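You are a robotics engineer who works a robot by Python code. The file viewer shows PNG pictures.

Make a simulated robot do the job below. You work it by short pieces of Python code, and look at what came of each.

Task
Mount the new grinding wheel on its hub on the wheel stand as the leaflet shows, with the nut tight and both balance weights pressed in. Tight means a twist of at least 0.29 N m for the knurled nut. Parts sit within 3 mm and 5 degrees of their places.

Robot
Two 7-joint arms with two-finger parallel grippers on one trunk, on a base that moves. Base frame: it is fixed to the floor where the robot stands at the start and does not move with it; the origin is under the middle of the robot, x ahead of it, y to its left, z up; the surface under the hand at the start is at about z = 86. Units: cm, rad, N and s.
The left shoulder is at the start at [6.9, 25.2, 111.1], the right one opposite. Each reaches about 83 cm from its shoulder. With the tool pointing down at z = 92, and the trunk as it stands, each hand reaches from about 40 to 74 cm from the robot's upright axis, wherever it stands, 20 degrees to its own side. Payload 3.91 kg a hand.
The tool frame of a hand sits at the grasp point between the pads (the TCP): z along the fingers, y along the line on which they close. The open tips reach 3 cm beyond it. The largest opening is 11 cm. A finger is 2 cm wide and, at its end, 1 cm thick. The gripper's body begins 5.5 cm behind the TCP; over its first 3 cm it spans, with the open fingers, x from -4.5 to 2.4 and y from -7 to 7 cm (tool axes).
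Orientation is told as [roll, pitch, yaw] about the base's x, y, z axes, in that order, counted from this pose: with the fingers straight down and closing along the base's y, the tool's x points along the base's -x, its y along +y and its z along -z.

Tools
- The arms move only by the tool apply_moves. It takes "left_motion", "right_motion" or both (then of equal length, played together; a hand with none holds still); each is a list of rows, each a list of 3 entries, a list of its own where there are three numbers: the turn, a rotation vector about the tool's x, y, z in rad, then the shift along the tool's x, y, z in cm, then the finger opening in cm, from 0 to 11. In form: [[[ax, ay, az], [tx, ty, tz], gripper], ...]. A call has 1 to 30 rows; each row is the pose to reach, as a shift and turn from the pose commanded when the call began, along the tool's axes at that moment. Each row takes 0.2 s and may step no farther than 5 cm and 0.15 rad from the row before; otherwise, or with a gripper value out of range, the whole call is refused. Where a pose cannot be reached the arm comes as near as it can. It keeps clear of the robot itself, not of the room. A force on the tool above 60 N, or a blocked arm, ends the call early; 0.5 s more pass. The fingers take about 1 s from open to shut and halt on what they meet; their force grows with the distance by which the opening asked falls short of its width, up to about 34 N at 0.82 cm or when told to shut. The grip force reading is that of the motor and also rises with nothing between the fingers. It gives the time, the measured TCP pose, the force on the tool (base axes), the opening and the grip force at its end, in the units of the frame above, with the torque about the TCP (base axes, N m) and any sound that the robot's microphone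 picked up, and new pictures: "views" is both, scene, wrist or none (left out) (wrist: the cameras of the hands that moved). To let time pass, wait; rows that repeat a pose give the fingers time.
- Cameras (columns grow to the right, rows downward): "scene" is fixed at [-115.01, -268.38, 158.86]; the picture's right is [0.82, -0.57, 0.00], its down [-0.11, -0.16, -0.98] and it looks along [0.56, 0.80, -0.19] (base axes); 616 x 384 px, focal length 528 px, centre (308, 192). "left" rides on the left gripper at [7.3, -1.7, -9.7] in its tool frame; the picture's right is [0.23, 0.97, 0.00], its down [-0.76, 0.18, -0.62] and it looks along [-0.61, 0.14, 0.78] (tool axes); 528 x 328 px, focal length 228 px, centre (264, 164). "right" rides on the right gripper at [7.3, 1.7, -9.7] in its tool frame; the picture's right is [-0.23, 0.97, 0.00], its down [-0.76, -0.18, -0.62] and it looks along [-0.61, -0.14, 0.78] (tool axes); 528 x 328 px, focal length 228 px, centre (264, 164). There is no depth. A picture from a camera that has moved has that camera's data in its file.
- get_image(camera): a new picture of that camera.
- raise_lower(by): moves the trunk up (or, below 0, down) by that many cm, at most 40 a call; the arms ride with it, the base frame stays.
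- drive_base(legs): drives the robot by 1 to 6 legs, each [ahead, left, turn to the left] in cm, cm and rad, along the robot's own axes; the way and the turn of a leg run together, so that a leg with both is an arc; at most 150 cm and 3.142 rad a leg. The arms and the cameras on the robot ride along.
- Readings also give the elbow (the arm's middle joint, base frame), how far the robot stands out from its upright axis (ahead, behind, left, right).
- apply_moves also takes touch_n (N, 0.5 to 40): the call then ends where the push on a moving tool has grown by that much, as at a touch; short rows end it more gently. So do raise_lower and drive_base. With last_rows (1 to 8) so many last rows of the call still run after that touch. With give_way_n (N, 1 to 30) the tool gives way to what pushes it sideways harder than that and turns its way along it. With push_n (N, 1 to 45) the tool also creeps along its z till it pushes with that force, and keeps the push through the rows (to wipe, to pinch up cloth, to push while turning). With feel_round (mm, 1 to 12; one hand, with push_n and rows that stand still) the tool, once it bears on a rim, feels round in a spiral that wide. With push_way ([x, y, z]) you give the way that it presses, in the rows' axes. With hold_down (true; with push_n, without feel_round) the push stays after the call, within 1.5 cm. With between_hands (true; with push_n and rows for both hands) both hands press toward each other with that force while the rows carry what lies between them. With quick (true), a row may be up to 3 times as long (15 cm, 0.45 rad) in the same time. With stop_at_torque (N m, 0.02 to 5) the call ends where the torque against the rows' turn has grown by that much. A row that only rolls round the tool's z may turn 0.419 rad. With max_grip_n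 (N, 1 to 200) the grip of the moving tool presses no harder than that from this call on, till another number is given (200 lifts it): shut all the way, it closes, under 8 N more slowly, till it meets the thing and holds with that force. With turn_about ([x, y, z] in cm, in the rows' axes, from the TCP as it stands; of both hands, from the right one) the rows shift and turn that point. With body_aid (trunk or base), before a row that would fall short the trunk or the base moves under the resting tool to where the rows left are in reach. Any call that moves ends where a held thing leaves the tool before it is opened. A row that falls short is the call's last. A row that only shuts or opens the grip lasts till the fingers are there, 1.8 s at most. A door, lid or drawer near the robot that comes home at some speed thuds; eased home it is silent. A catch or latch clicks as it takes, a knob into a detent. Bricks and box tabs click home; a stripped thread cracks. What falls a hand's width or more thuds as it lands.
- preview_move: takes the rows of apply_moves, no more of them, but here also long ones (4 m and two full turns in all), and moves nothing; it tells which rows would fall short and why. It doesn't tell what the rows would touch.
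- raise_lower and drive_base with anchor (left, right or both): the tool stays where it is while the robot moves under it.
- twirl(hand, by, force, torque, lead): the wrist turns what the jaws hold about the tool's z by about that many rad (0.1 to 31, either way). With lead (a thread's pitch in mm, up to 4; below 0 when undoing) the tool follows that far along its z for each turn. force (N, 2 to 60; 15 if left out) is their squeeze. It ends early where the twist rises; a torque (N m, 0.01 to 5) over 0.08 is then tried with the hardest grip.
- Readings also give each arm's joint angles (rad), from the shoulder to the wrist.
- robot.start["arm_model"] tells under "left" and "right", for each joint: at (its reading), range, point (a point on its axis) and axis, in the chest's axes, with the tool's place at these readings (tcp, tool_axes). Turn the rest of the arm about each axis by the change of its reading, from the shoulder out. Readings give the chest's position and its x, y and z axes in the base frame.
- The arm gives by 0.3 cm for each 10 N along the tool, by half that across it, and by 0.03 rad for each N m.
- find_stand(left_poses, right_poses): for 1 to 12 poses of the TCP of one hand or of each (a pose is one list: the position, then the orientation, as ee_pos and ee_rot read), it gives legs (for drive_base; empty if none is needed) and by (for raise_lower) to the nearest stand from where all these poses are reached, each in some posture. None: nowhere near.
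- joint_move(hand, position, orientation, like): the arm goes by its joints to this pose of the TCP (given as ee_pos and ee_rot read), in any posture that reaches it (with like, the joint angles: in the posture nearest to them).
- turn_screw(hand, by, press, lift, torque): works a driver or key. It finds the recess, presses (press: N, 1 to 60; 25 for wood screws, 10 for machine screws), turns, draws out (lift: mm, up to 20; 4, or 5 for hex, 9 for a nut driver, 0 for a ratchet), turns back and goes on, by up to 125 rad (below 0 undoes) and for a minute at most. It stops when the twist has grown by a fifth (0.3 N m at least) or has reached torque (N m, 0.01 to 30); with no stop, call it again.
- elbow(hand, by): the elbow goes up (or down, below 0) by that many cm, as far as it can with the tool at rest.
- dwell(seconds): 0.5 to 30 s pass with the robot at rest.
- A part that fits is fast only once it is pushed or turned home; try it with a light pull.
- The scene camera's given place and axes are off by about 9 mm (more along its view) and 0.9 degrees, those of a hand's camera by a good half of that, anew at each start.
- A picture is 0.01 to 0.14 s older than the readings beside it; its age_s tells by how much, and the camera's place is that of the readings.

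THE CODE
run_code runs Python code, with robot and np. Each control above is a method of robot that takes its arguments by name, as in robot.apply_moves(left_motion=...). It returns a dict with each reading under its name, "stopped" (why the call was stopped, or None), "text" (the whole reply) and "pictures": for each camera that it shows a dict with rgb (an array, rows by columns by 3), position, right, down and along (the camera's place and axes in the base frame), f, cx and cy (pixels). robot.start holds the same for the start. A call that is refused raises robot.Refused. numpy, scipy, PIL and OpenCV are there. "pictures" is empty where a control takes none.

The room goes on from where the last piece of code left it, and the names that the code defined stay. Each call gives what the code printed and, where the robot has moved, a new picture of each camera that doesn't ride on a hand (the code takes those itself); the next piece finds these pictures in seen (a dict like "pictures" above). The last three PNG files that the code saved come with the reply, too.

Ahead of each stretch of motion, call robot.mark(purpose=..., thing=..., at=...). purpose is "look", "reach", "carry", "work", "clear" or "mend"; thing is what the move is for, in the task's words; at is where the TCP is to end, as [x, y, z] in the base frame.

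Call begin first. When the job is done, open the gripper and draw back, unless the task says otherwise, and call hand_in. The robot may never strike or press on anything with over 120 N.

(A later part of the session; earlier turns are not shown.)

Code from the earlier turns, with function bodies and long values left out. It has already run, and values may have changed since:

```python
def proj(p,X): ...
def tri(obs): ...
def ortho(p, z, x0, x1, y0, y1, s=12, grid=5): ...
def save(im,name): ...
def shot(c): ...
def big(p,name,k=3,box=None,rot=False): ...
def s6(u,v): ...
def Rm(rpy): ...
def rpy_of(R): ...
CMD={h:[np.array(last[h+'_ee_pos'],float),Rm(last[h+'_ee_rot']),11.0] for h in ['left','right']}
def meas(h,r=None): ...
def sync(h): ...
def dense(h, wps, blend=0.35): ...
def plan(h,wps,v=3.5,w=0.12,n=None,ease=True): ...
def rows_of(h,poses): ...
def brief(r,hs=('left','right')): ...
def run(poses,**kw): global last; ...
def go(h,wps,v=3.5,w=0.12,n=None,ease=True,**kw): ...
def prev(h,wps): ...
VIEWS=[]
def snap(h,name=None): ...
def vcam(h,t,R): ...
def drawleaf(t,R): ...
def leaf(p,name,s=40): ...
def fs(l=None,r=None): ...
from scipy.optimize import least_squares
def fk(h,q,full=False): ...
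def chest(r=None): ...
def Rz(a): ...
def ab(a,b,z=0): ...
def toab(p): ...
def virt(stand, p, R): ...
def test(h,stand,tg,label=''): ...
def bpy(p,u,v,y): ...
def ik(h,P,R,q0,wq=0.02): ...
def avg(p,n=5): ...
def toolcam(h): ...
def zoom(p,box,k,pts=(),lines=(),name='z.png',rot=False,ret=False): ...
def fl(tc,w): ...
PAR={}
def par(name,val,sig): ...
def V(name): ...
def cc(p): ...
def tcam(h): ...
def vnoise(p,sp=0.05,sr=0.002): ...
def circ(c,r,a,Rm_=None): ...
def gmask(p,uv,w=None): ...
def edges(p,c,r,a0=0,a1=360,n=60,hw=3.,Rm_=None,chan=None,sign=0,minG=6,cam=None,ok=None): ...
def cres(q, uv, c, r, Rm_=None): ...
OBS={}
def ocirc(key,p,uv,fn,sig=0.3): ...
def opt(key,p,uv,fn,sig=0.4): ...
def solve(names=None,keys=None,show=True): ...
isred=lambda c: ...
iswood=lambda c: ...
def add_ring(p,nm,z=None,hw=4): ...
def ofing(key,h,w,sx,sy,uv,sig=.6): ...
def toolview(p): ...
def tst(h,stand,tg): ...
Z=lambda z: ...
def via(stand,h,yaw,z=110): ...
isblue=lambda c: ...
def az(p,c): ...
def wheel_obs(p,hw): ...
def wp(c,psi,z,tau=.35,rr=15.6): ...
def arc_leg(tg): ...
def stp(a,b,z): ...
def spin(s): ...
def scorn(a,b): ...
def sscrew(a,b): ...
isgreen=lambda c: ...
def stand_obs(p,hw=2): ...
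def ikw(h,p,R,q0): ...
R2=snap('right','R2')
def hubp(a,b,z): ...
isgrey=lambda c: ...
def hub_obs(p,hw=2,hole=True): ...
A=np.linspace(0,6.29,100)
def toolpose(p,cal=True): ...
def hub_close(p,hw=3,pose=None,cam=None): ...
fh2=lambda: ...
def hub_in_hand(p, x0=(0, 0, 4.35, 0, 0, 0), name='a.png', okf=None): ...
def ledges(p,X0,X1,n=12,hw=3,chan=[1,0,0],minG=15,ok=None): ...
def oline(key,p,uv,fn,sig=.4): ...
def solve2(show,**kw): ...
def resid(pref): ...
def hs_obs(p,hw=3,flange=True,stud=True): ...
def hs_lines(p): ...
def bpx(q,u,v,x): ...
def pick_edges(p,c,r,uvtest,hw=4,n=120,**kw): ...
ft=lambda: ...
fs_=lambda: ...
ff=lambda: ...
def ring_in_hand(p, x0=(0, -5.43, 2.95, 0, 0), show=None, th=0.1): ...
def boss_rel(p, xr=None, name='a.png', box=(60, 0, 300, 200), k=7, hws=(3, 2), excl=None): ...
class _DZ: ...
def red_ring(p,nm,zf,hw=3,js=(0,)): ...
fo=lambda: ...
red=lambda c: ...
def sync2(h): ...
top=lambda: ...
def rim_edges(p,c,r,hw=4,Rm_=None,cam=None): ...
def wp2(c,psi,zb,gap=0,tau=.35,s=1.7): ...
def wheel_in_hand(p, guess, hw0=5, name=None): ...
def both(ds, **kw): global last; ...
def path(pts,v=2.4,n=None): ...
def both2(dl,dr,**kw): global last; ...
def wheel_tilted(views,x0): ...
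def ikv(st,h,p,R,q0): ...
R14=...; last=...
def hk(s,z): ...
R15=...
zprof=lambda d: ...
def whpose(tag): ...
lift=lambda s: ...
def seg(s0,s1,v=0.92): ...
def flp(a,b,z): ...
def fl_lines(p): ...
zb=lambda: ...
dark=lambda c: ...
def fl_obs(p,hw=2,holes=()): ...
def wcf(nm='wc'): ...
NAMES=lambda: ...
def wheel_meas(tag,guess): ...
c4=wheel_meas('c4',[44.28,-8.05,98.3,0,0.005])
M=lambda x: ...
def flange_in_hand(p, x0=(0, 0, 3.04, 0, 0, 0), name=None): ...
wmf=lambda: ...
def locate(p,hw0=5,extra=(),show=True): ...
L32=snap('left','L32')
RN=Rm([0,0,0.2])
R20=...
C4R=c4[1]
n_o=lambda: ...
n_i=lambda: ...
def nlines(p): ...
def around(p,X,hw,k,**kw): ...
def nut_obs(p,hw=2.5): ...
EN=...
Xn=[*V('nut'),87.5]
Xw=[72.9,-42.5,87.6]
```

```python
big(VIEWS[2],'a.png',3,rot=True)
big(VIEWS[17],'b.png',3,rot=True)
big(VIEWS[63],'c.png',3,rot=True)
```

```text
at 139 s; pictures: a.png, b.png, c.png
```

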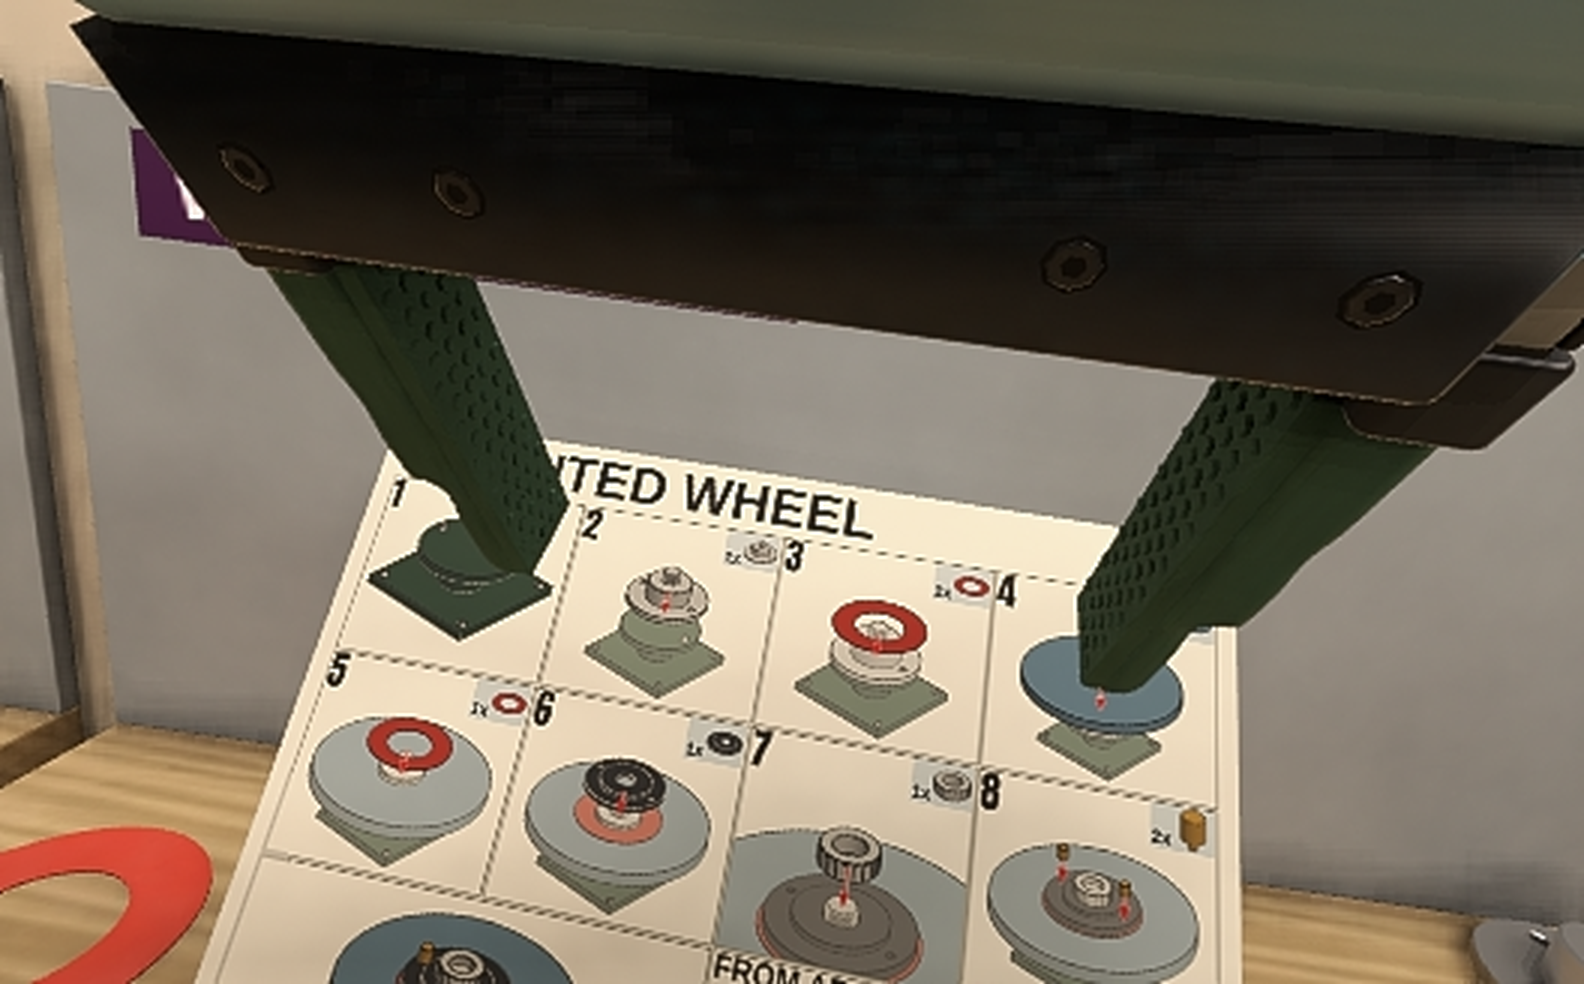

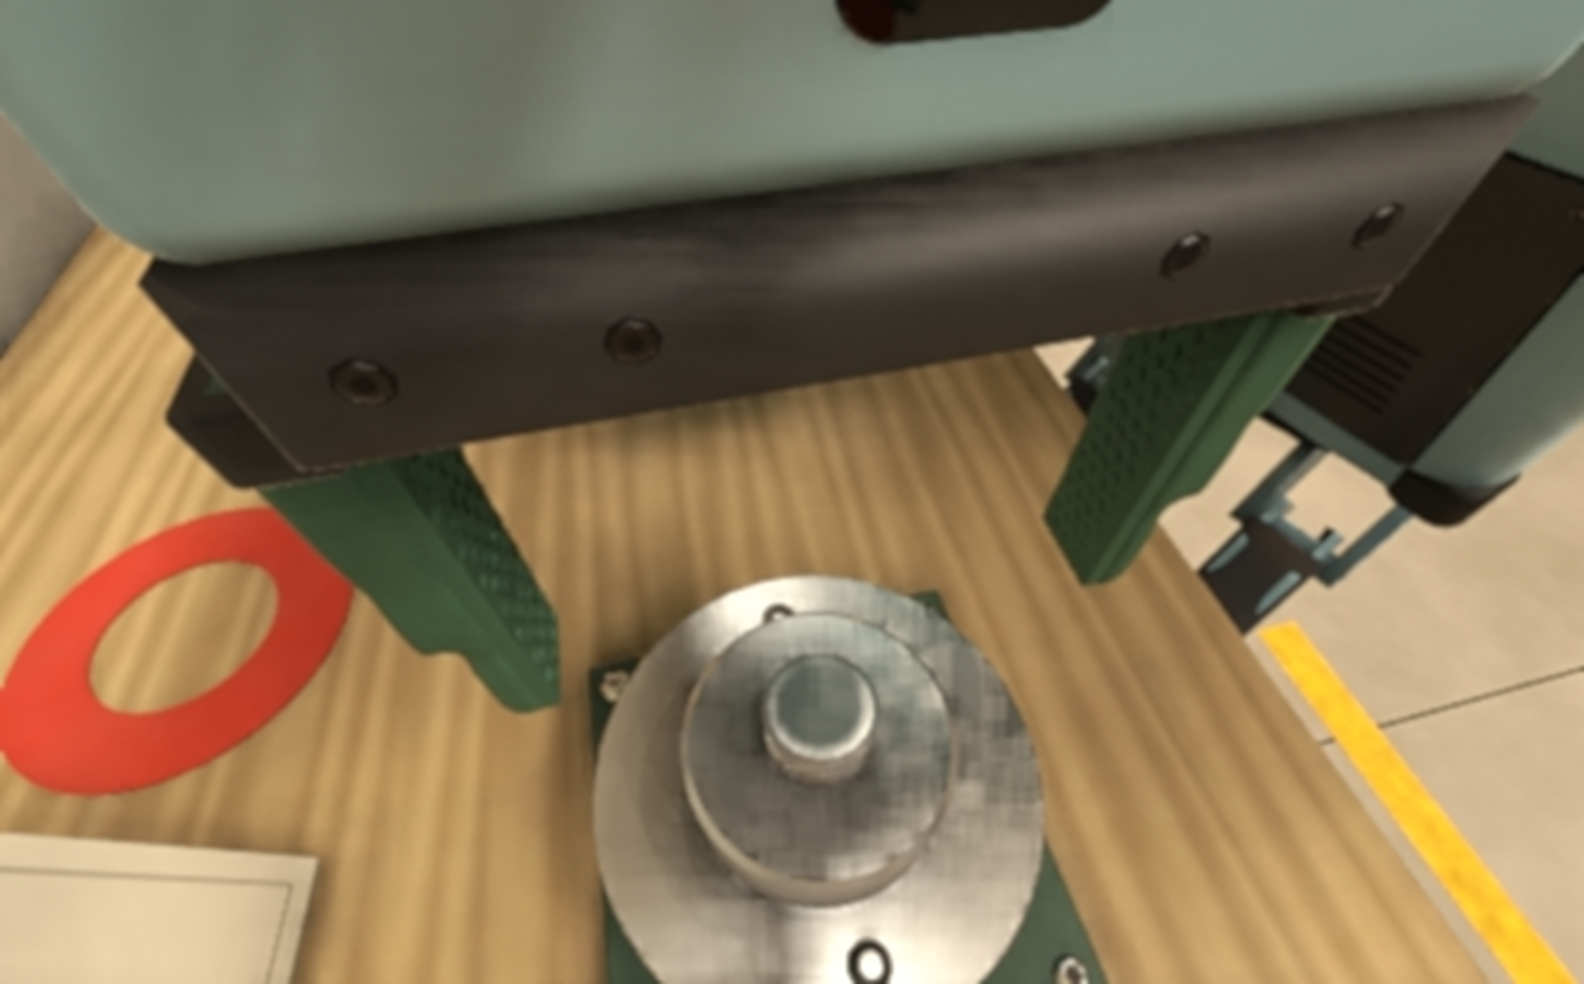

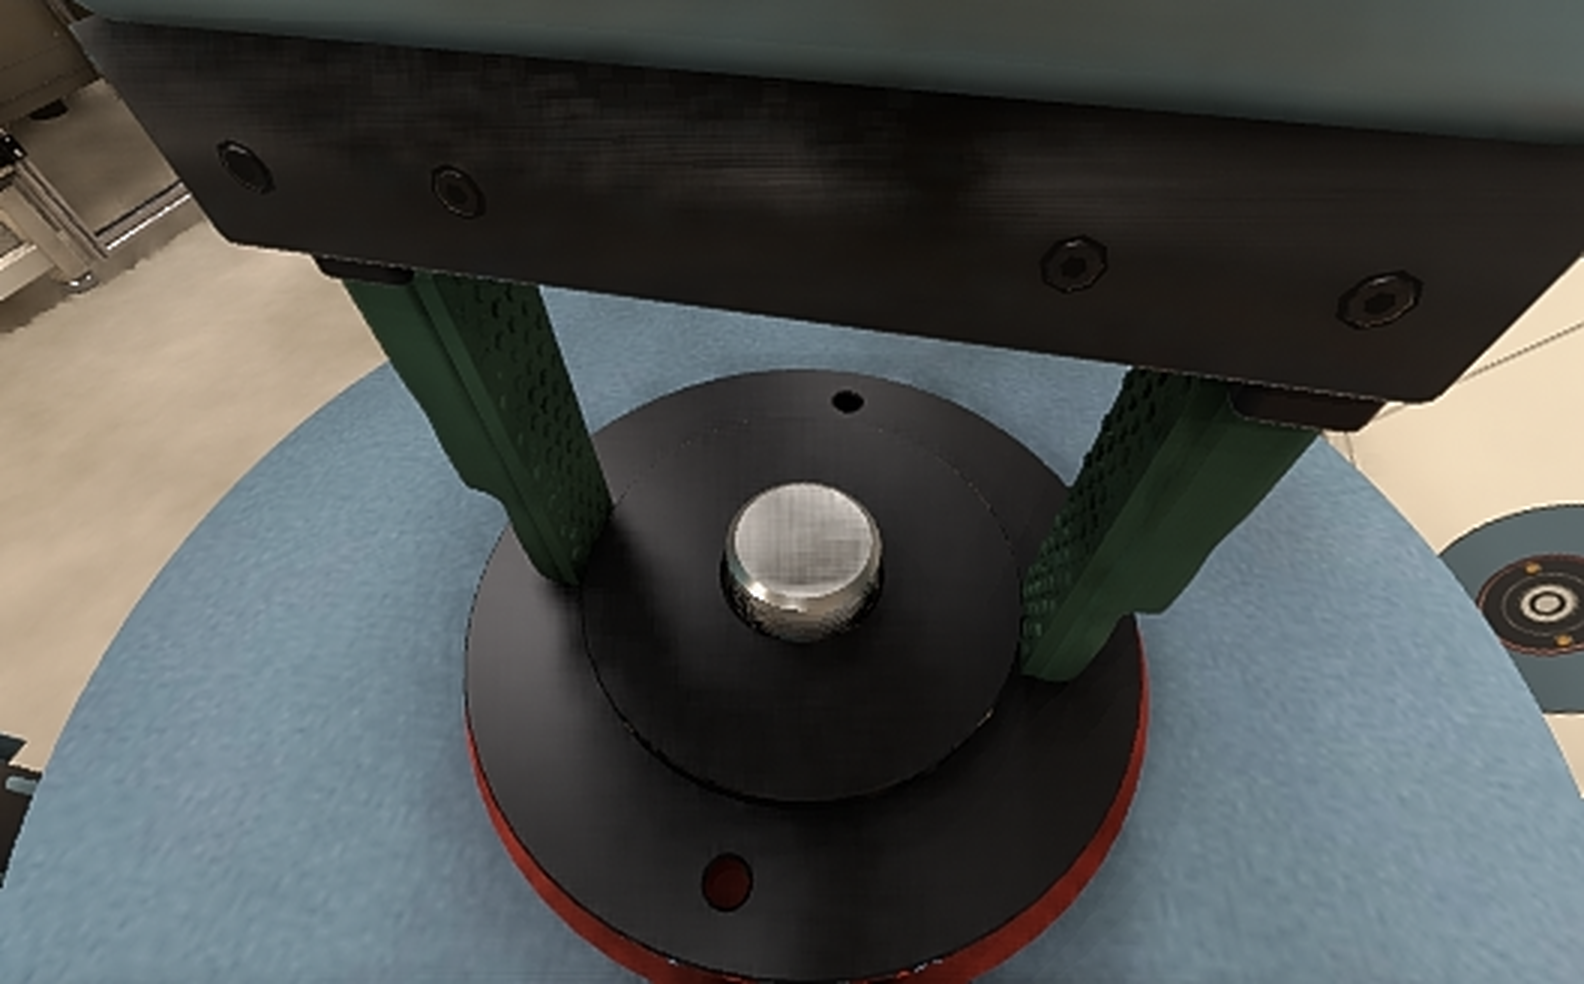

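```python
robot.mark(purpose='reach',thing='knurled nut',at=[69.5,-32.8,89.45])
P=np.array([69.53,-32.74,89.43])
poses=plan('right',[(P+[0,0,2.6],RN,6.8),(P,RN,6.8)],v=2.2)
r=run({'right':poses})
R21=snap('right','R21'); vnoise(R21,.1,.003)
for hw in (5,2.5):
    e=nut_obs(R21,hw); solve(names=['v_R21'],keys=[k for k in OBS if k.startswith('R21_')],show=hw<3)
print(len(e),toolpose(R21), toolpose(R21,False)[0])
zoom(R21,(150,30,400,230),4,pts=e,lines=nlines(R21),name='a.png')
```

```text
t 140.2 stopped None
  right [69.6, -32.62, 89.37] [-0.004, 0.0, 0.198] F [-0.3, 0.3, -0.2] T [0.01, -0.02, 0.01] w 6.86 0.1 q [2.028, 0.204, -1.58, 0.935, -1.6, 1.532, -2.416]
  > right joints allow a turn about the tool's z of: [5.411, -0.524]
v_R21 [-0.039  0.106  0.216  0.001 -0.     0.001] +- [0.036 0.038 0.054 0.003 0.003 0.003]
{'R21_no': 0.13, 'R21_ni': 0.48}
27 (array([ 69.451, -32.543,  89.555]), array([[-0.981, -0.196, -0.   ],
       [-0.196,  0.981, -0.005],
       [ 0.001, -0.005, -1.   ]])) [ 69.488 -32.666  89.339]
at 140 s; pictures: scene, a.png
```

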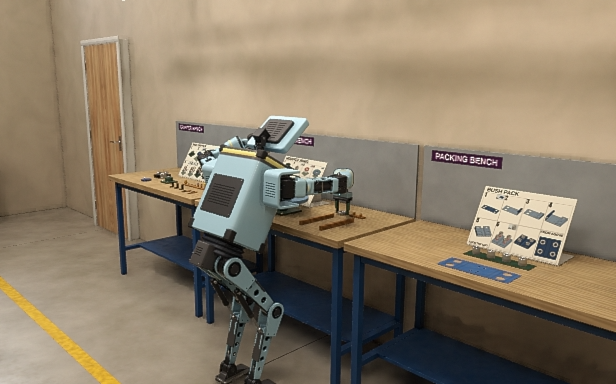

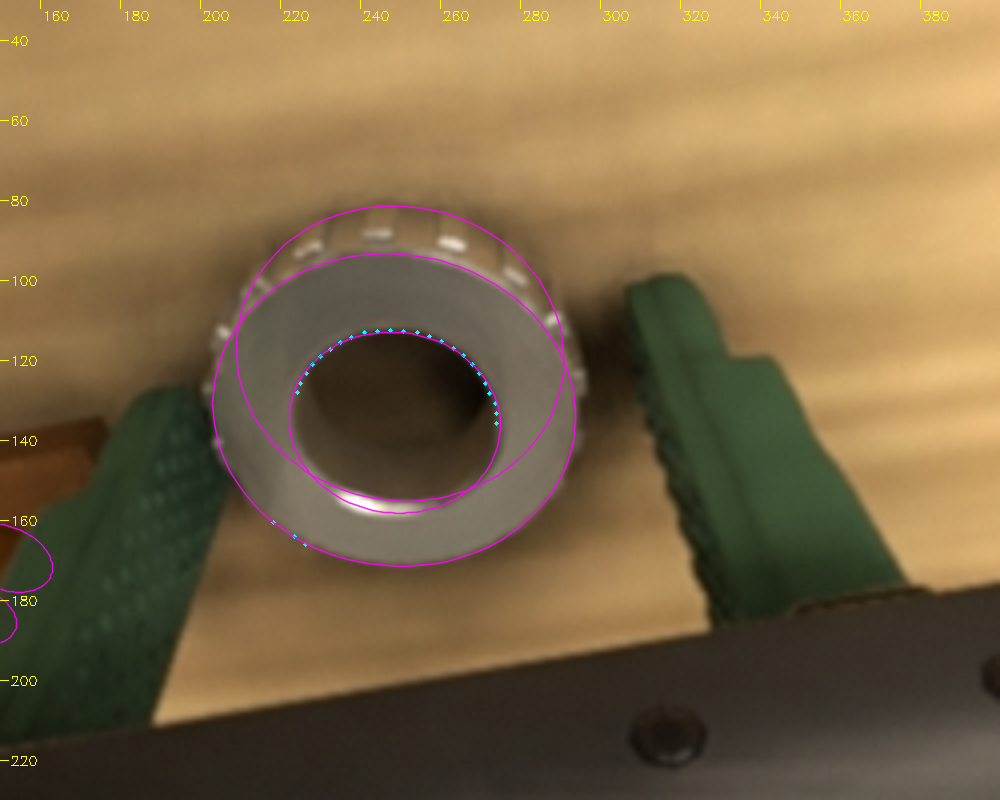

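```python
r=run({'right':[(CMD['right'][0],RN,0.0)]})
R22=snap('right','R22')
tv=toolview(R22)
def held_nut(p,x0=(0,0,1.65),show=True):
    tv=toolview(p); x=np.array(x0,float); ro,ri=V('nutd')[0],n_i()[1]
    return tv
print(V('nutd'),n_o(),n_i())
zoom(R22,(150,30,400,230),4,lines=[proj(tv,circ([0,0,1.7],V('nutd')[0],A)),proj(tv,circ([0,0,1.7],n_i()[1],A))],name='a.png')
```

```text
t 141.2 stopped None
  right [69.61, -32.63, 89.39] [0.0, 0.004, 0.197] F [-0.4, 0.2, 0.4] T [-0.02, -0.07, 0.01] w 5.32 33.9 q [2.026, 0.202, -1.578, 0.929, -1.597, 1.534, -2.421]
  > right joints allow a turn about the tool's z of: [5.411, -0.524]
[ 2.7   87.802  1.58 ] ([np.float64(69.45642770121525), np.float64(-32.78679266952255), np.float64(87.80205055796367)], np.float64(2.7000525548411067)) ([np.float64(69.45642770121525), np.float64(-32.78679266952255), np.float64(87.80205055796367)], np.float64(1.5797626120745636))
at 141 s; pictures: scene, a.png
```

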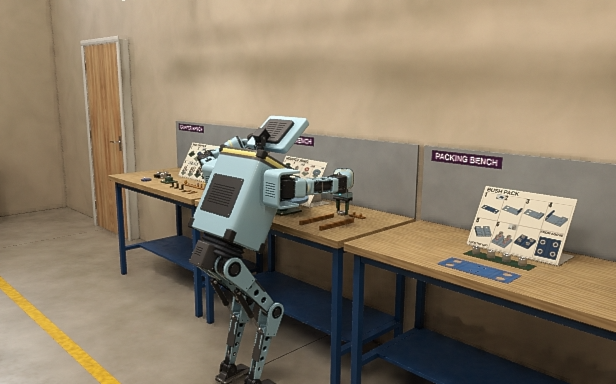

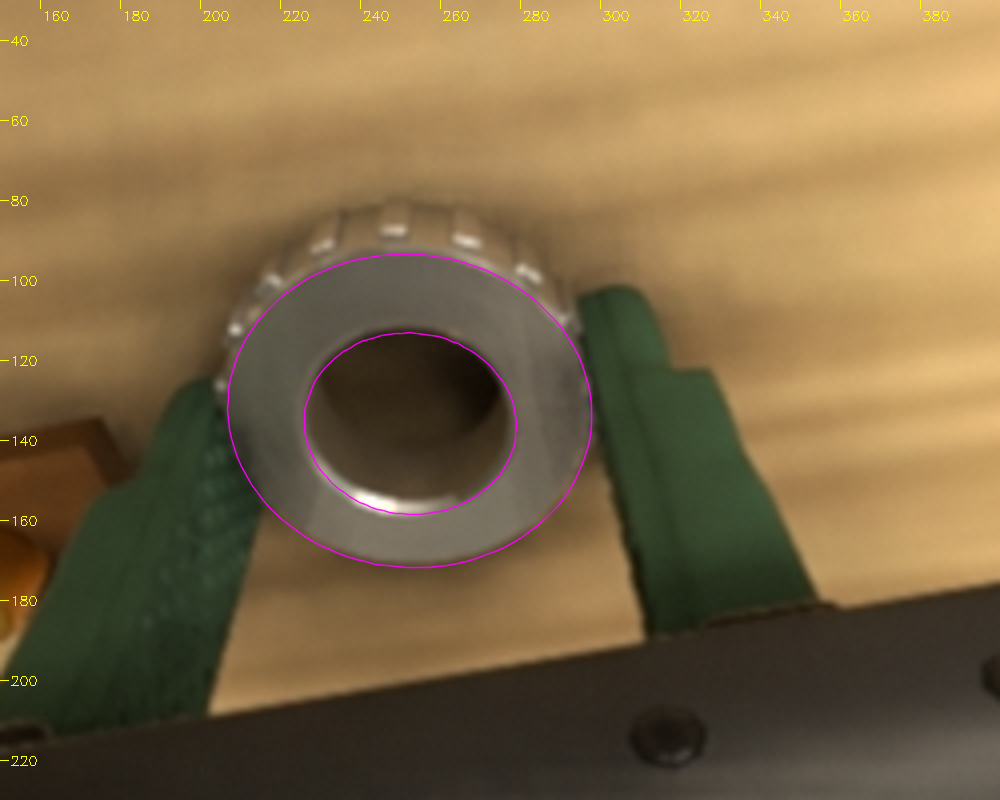

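```python
HS=V('hs').copy()
P0=CMD['right'][0].copy(); P1=np.array([HS[0],HS[1],102.8])
d=P1-P0
pts=path([P0,P0+[-.1,.1,3],P0+[d[0]*.12,d[1]*.12,9.5],P0+[d[0]*.42,d[1]*.42,14.3],P0+[d[0]*.8,d[1]*.8,15],P1+[.3,-.3,.6],P1],v=3.0)
s=np.clip(np.linalg.norm(pts[:,:2]-P0[:2],axis=1)/np.linalg.norm(d[:2]),0,1)
poses=[(p_,Rm([0,0,0.2+0.7*u]),0.0) for p_,u in zip(pts,s)]
print(len(poses),np.linalg.norm(np.diff(pts,axis=0),axis=1).max())
pv=robot.preview_move(right_motion=rows_of('right',poses)); print(pv['text'][:600])
```

```text
18 3.0357950914627923
right hand would fall short: row 15, 16, 17, 18 (row 15: the arm would meet the robot's body; short by 2.7 cm and 0.052 rad; no clear posture reaches the last pose from here; it does with the base 7.1 cm ahead and 7.1 to the left; it does with the tool turned by [0.157, 0.209, 0.0] rad about the base axes; with body_aid the robot looks for a place from which the rows are in reach)
at 141 s; pictures: scene
```

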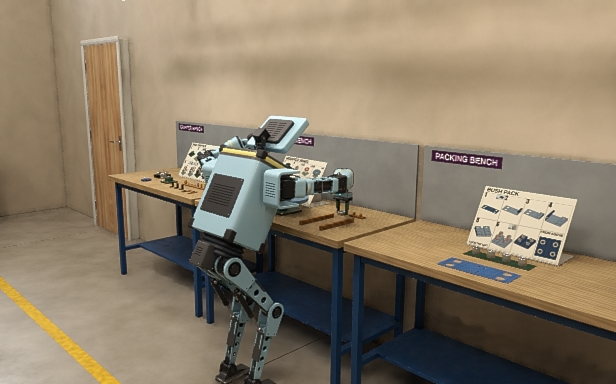

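```python
print(last['text'][:2500])
for yw in (0.9,0.2,-0.6,-1.39,-2.2,-3):
    poses=[(p_,Rm([0,0,0.2+(yw-.2)*u]),0.0) for p_,u in zip(pts,s)]
    poses+=[(np.array([*HS,100.3]),poses[-1][1],0.)]
    pv=robot.preview_move(right_motion=rows_of('right',poses)); print(yw,pv['text'][:500])
```

```text
t: 141.2
left_ee_pos: [38.16, 17.41, 108.05]
left_ee_rot: [0.0, 0.0, 1.752]
left_wrist_force: [-0.2, 0.1, -0.8]
left_mean force: [-0.12, -0.1, 0.21]
left_wrist_torque: [0.02, -0.03, -0.03]
left_grip_width: 11.0
left_grip_force: 0.0
left_joint angles: [2.33, 1.3, -1.391, 1.81, -1.393, 1.967, -1.028]
left_elbow: [10.67, 24.45, 114.75]
right_ee_pos: [69.61, -32.63, 89.39]
right_ee_rot: [0.0, 0.004, 0.197]
right_wrist_force: [-0.4, 0.2, 0.4]
right_mean force: [0.25, -0.08, 0.22]
right_wrist_torque: [-0.02, -0.07, 0.01]
right_grip_width: 5.32
right_grip_force: 33.9
right_joint angles: [2.026, 0.202, -1.578, 0.929, -1.597, 1.534, -2.421]
right_elbow: [48.75, -55.34, 109.82]
right joints allow a turn about the tool's z of: [5.411, -0.524]
trunk travel left (down, up): [-37.8, 13.6]
robot x, y, heading: [3.92, -34.49, 0.193]
stands out: [70.2, 29.9, 63.2, 35.8]
chest position: [8.85, -33.43, 112.18]
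chest axes: [[0.8603, 0.166, -0.482], [-0.1895, 0.9819, 0.0], [0.4733, 0.0913, 0.8762]]
0.9 right hand would fall short: row 15, 16, 17, 18, 19 (row 15: the arm would meet the robot's body; short by 2.7 cm and 0.052 rad; no clear posture reaches the last pose from here; it does with the base 7.1 cm ahead and 7.1 to the left; it does with the tool turned by [0.157, 0.209, 0.0] rad about the base axes; with body_aid the robot looks for a place from which the rows are in reach)
0.2 right hand would fall short: row 15, 16, 17, 18, 19 (row 15: the arm would meet the robot's body; short by 2.7 cm and 0.0 rad; no clear posture reaches the last pose from here; it does with the base 7.1 cm ahead and 7.1 to the left; it does with the tool turned by [0.14, 0.227, 0.0] rad about the base axes; with body_aid the robot looks for a place from which the rows are in reach)
-0.6 right hand would fall short: row 15, 16, 17, 18, 19 (row 15: the arm would meet the robot's body; short by 2.8 cm and 0.052 rad; no clear posture reaches the last pose from here; it does with the base 7.1 cm ahead and 7.1 to the left; it does with the tool turned by [0.14, 0.209, 0.0] rad about the base axes; with body_aid the robot looks for a place from which the rows are in reach)
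-1.39 right hand would fall short: row 15, 16, 17, 18, 19 (row 15: the arm would meet the robot's body; short by 2.9 cm and 0.122 rad; no clear posture reaches the last pose from here; it does with the base 7.1 cm ahead and 7.1 to the left; it does with the tool turned by [0.157, 0.209, 0.0] rad about the base axes; with body_aid the robot looks for a place from which the rows are in reach)
-2.2 right hand would fall short: row 15, 16, 17, 18, 19 (row 15: the arm would meet the robot's body; short by 2.6 cm and 0.175 rad; no clear posture reaches the last pose from here; it does with the base 7.1 cm ahead and 7.1 to the left; it does with the tool turned by [0.157, 0.209, 0.0] rad about the base axes; with body_aid the robot looks for a place from which the rows are in reach)
-3 right hand would fall short: row 15, 16, 17, 18, 19 (row 15: the arm would meet the robot's body; short by 2.8 cm and 0.262 rad; no clear posture reaches the last pose from here; it does with the base 7.1 cm ahead and 7.1 to the left; it does with the tool turned by [0.262, 0.035, 0.0] rad about the base axes; with body_aid the robot looks for a place from which the rows are in reach)
at 141 s; pictures: scene
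```

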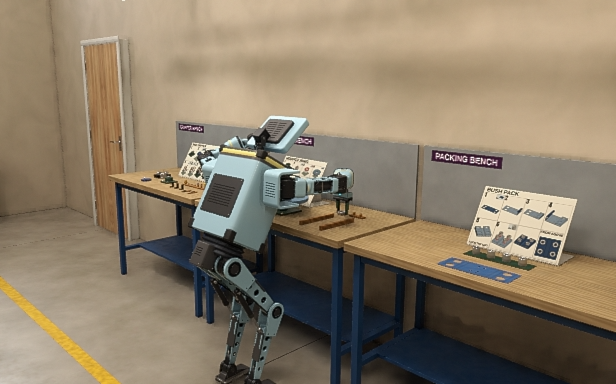

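```python
ps=[[*HS,102.8,0,0,.7],[*HS,99.5,0,0,-1.5],[43.3,-2.55,101.5,0,0,-1.39],[43.3,-2.55,99.3,0,0,-1.39],[45.27,-13.55,99.3,0,0,-1.39],[72.4,-40.1,90.2,0,0,-1.39],[73.3,-45,90.2,0,0,-1.39],[73.3,-45,96,0,0,-1.39]]
def fs(ps):
    try:
        r=robot.find_stand(right_poses=ps); print(r['text'][:400])
    except Exception as e: print('ERR',e)
fs(ps)
fs(ps[:5])
fs([[*HS+[0,3],102.8,0,0,.7],[43.3-1,-2.55+3,101.5,0,0,-1.39],[74.3,-47,90.2,0,0,-1.39]])
```

```text
legs: [[0.0, 0.0, 0.524]]
by: 0.0
legs: [[0.0, 15.0, 0.0]]
by: 0.0
legs: [[7.5, 7.5, 0.0], [0.0, 0.0, 0.262]]
by: 0.0
at 141 s; pictures: scene
```

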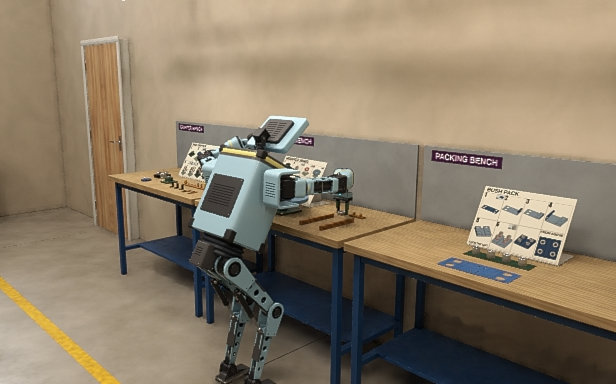

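```python
hd=0.193; LFT=np.array([-np.sin(hd),np.cos(hd),0]); FWD=np.array([np.cos(hd),np.sin(hd),0])
def pvw(wps):
    poses=[(np.array(p_,float),Rm([0,0,y]),0.) for p_,y in wps]
    t=robot.preview_move(right_motion=rows_of('right',poses))['text']; return t[:170]
for L in (12,15,18,21):
    sh=-L*LFT
    print('left',L)
    print('  stud',pvw([([66,-32,103],.2),(np.array([*HS,102.8])+sh,.7),(np.array([*HS,99.5])+sh,-1.4),(np.array([*HS,99.5])+sh,-3.5)]))
    print('  hole',pvw([([66,-32,103],.2),(np.array([43.3,-2.55,104])+sh,-1.39),(np.array([43.3,-2.55,99])+sh,-1.39)]))
    print('  w2  ',pvw([([66,-32,103],.2),(np.array([73.3,-45,98])+sh,-1.39),(np.array([73.3,-45,90])+sh,-1.39)]))
    print('  w1  ',pvw([([66,-32,103],.2),(np.array([72.4,-40.1,98])+sh,-1.39),(np.array([72.4,-40.1,90])+sh,-1.39)]))
```

```text
left 12
  stud right hand would fall short: row 4 (row 4: joint 7 at its end (1 is at the shoulder); short by 0.1 cm and 1.204 rad; another posture of the arm reaches the last pose; wit
  hole every row is in reach
  w2   every row is in reach
  w1   every row is in reach
left 15
  stud right hand would fall short: row 4 (row 4: joint 7 at its end (1 is at the shoulder); short by 0.1 cm and 1.204 rad; another posture of the arm reaches the last pose; wit
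  hole every row is in reach
  w2   every row is in reach
  w1   every row is in reach
left 18
  stud right hand would fall short: row 4 (row 4: joint 7 at its end (1 is at the shoulder); short by 0.1 cm and 1.222 rad; another posture of the arm reaches the last pose; wit
  hole every row is in reach
  w2   every row is in reach
  w1   every row is in reach
left 21
  stud right hand would fall short: row 4 (row 4: joint 7 at its end (1 is at the shoulder); short by 0.1 cm and 1.239 rad; another posture of the arm reaches the last pose; wit
  hole every row is in reach
  w2   every row is in reach
  w1   every row is in reach
at 141 s; pictures: scene
```

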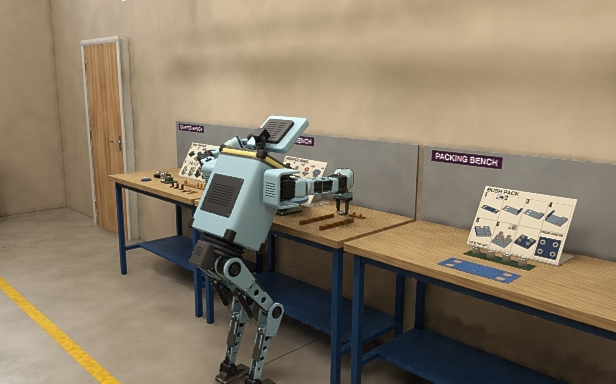

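```python
robot.mark(purpose='carry',thing='knurled nut',at=[HS[0],HS[1],101.3])
P0=CMD['right'][0].copy(); P1=np.array([HS[0],HS[1],103.3])-18*LFT
d=P1-P0
pts=path([P0,P0+[-.1,0,3],P0+[d[0]*.15,d[1]*.15,9],P0+[d[0]*.5,d[1]*.5,13],P0+[d[0]*.8,d[1]*.8,13.8],P1],v=3.0)
s=np.clip(np.linalg.norm(pts[:,:2]-P0[:2],axis=1)/np.linalg.norm(d[:2]),0,1)
poses=[(p_,Rm([0,0,0.2+0.7*u]),0.0) for p_,u in zip(pts,s)]
pv=robot.preview_move(right_motion=rows_of('right',poses)); print(len(poses),pv['text'][:300])
if 'every row' in pv['text']:
    r=run({'right':poses})
    if not r['stopped'] and r['right_grip_width']>5:
        r=robot.drive_base(legs=[[0,18,0]]); last=r; brief(r); print([l for l in r['text'].split('\n') if 'heading' in l or 'stop' in l or 'sound' in l])
        sync2('right'); sync2('left')
        R23=snap('right','R23'); big(R23,'a.png',2,rot=True); print(CMD['right'])
```

```text
14 every row is in reach
t 144.4 stopped None
  right [47.75, -25.75, 103.21] [-0.002, 0.0, 0.904] F [0.4, 0.8, -2.2] T [0.0, 0.01, -0.02] w 5.32 34.5 q [2.234, 0.227, -1.438, 1.696, -1.393, 1.719, -2.363]
  > right joints allow a turn about the tool's z of: [5.76, -0.524]
t 146.7 stopped None
  left [35.01, 34.43, 108.21] [0.0, -0.001, 1.75] F [-0.3, 0.3, 0.0] T [0.01, 0.02, 0.0] w 11.0 0.0 q [2.323, 1.302, -1.395, 1.813, -1.395, 1.96, -1.03]
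  right [44.42, -8.54, 103.3] [-0.002, 0.0, 0.902] F [-0.4, -0.4, -1.8] T [0.03, 0.03, 0.01] w 5.32 34.0 q [2.232, 0.229, -1.438, 1.695, -1.393, 1.719, -2.363]
['robot x, y, heading: [0.47, -17.23, 0.192]']
[array([ 44.439,  -8.571, 103.271]), array([[-0.621, -0.784,  0.001],
       [-0.784,  0.621, -0.001],
       [ 0.   , -0.002, -1.   ]]), 0.0]
at 147 s; pictures: scene, a.png
```

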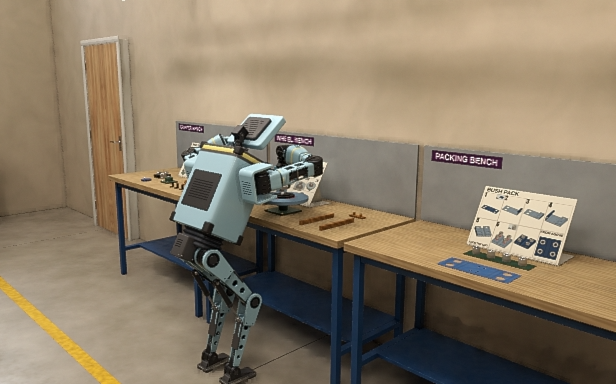

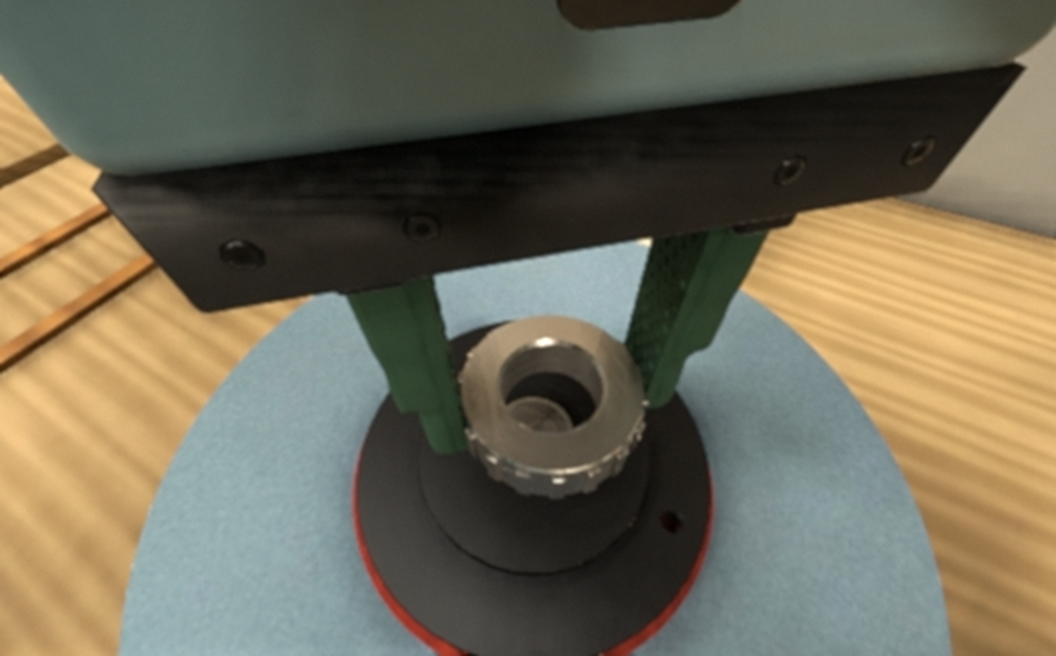

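```python
print(wmf(),V('wm'),V('fl'),V('fld'))
R23=avg(R23,5) if False else R23
vnoise(R23,.15,.003)
t,R=locate(R23); print(t,rpy_of(R))
q=cc(R23); tv=toolview(R23)
L=[proj(q,circ(*wmf(),A)),proj(q,circ([*HS,97.93],1.31,A)),proj(q,circ([44.3,-8.08,96.78],4.37,A)),proj(q,circ([44.3,-8.08,96.25],6.74,A)),proj(tv,circ([0,0,1.7],2.7,A)),proj(tv,circ([0,0,1.7],1.58,A)),proj(tv,circ([0,0,3.55],1.5,A))]
zoom(R23,(150,0,380,180),5,lines=L,name='a.png')
zoom(R23,(190,60,320,180),8,name='b.png')
```

```text
(array([44.282, -8.05 , 95.08 ]), np.float64(14.986085382247646)) [44.282 -8.05  95.08 ] [29.194 15.318  0.178] [ 6.737 86.977  4.333 87.513  1.582  5.591  0.399]
v_R23 [ 0.031  0.069  0.046  0.    -0.002  0.   ] +- [0.075 0.075 0.022 0.002 0.002 0.003]
{'R23_rim': 0.11}
rim pts 72
[ 44.503  -8.531 103.296] [-0.003 -0.001  0.899]
at 147 s; pictures: a.png, b.png
```

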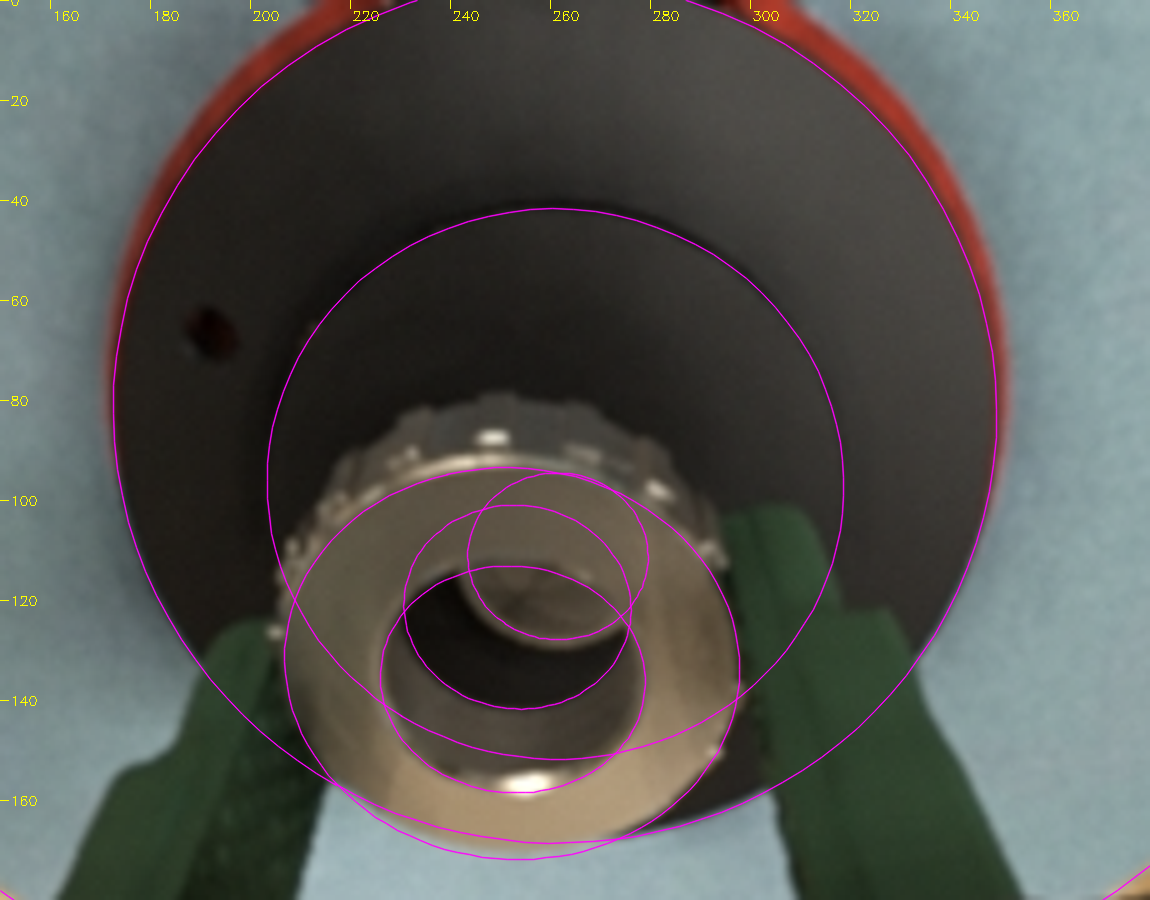

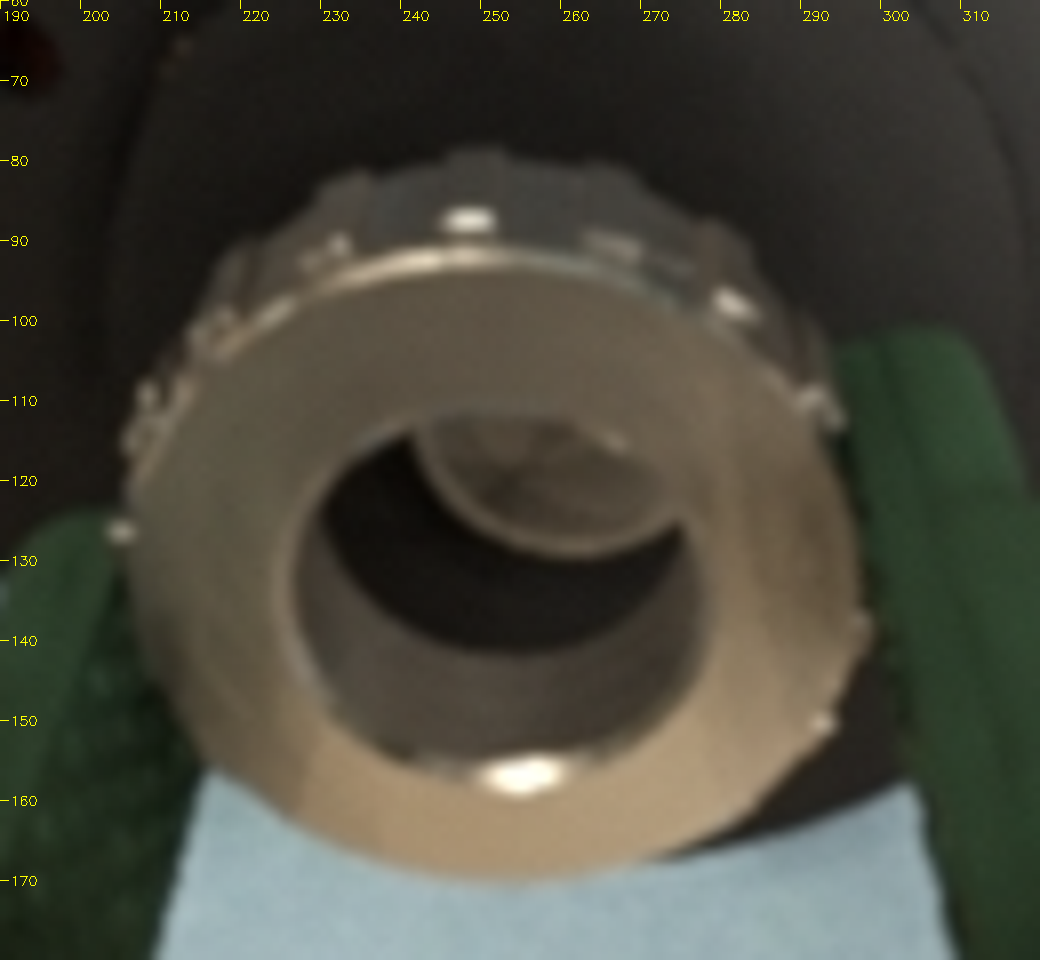

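```python
def fit_heldnut(p,x0=(0.06,0,1.7)):
    tv=toolview(p); x=np.array(x0,float)
    for hw in (3,2):
        e1=edges(p,x,2.7,130,215,n=24,hw=hw,cam=tv,minG=8)
        e2=edges(p,x,1.58,-60,60,n=24,hw=hw,cam=tv,chan=[1,1,1],sign=1,minG=15)
        e3=edges(p,x+[0,0,1.85],1.5,120,240,n=24,hw=hw,cam=tv,chan=[1,1,1],sign=1,minG=15)
        f=lambda x: np.r_[cres(tv,e1,x,2.7),cres(tv,e2,x,1.58),cres(tv,e3,x+[0,0,1.85],1.5),(x[2]-1.68)/.1*.3]
        sol=least_squares(f,x,loss='soft_l1',f_scale=.3); x=sol.x
    print(x,len(e1),len(e2),len(e3),np.sqrt(np.mean(sol.fun**2)))
    return x,np.vstack([e1,e2,e3])
xn,e=fit_heldnut(R23)
zoom(R23,(190,60,320,180),8,pts=e,lines=[proj(tv,circ(xn,2.7,A)),proj(tv,circ(xn,1.58,A)),proj(tv,circ(xn+[0,0,1.85],1.5,A))],name='b.png')
nb=t+R@(xn+[0,0,1.85]); print('nut bottom',nb,'offset',HS-nb[:2])
```

```text
[0.051 0.037 1.702] 24 24 24 0.700029799021438
nut bottom [44.453 -8.554 99.744] offset [-0.171  0.504]
at 147 s; pictures: b.png
```

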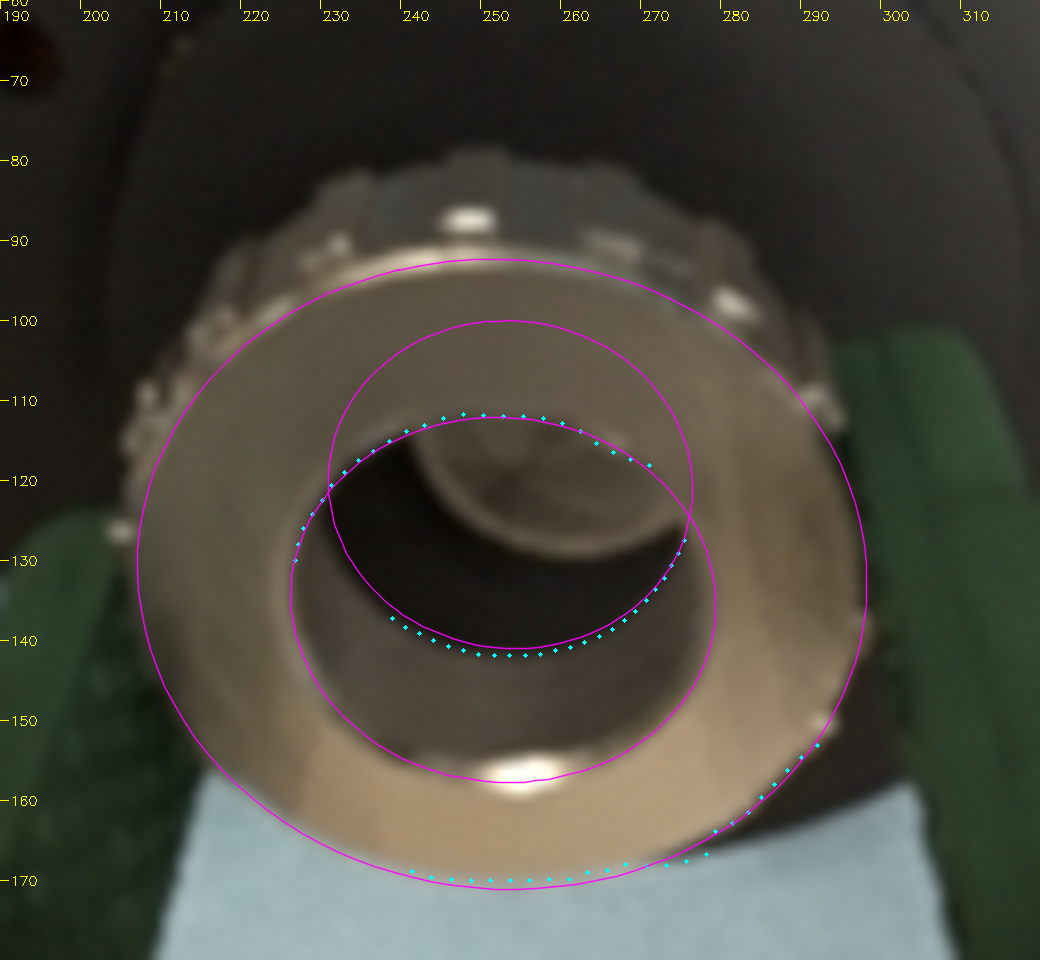

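```python
xn=np.array([0.07,0.01,1.70])
nb=t+R@(xn+[0,0,1.85]); dl=np.r_[HS-nb[:2],98.15-nb[2]]; print(dl)
C0,RC,_=CMD['right']
Rt=Rm([0,0,0.9]); Rnew=Rt@R.T@RC
poses=[(C0+dl*[.7,.7,.5],Rnew,0.),(C0+dl*[1,1,.9],Rnew,0.),(C0+dl,Rnew,0.)]
r=run({'right':poses})
R24=snap('right','R24'); vnoise(R24,.12,.003); t,R=locate(R24); print(t,rpy_of(R))
nb=t+R@(xn+[0,0,1.85]); print('nut bottom',nb,'offset',HS-nb[:2])
q=cc(R24); tv=toolview(R24)
L=[proj(q,circ([*HS,97.93],1.31,A)),proj(q,circ([44.3,-8.08,96.78],4.37,A)),proj(q,circ([44.3,-8.08,96.25],6.74,A))]
zoom(R24,(150,0,380,190),5,lines=L,name='a.png')
```

```text
[-0.18   0.536 -1.596]
t 147.5 stopped None
  right [44.35, -8.02, 101.68] [-0.002, 0.0, 0.902] F [-0.7, 0.5, -2.7] T [-0.01, 0.01, 0.02] w 5.32 34.2 q [2.21, 0.215, -1.456, 1.696, -1.421, 1.696, -2.356]
  > right joints allow a turn about the tool's z of: [5.76, -0.524]
v_R24 [ 0.013  0.047 -0.069  0.    -0.001  0.   ] +- [0.068 0.07  0.019 0.002 0.002 0.003]
{'R24_rim': 0.15}
rim pts 62
[ 44.33   -7.872 101.756] [-0.004 -0.001  0.897]
nut bottom [44.292 -7.927 98.206] offset [-0.01  -0.123]
at 148 s; pictures: scene, a.png
```

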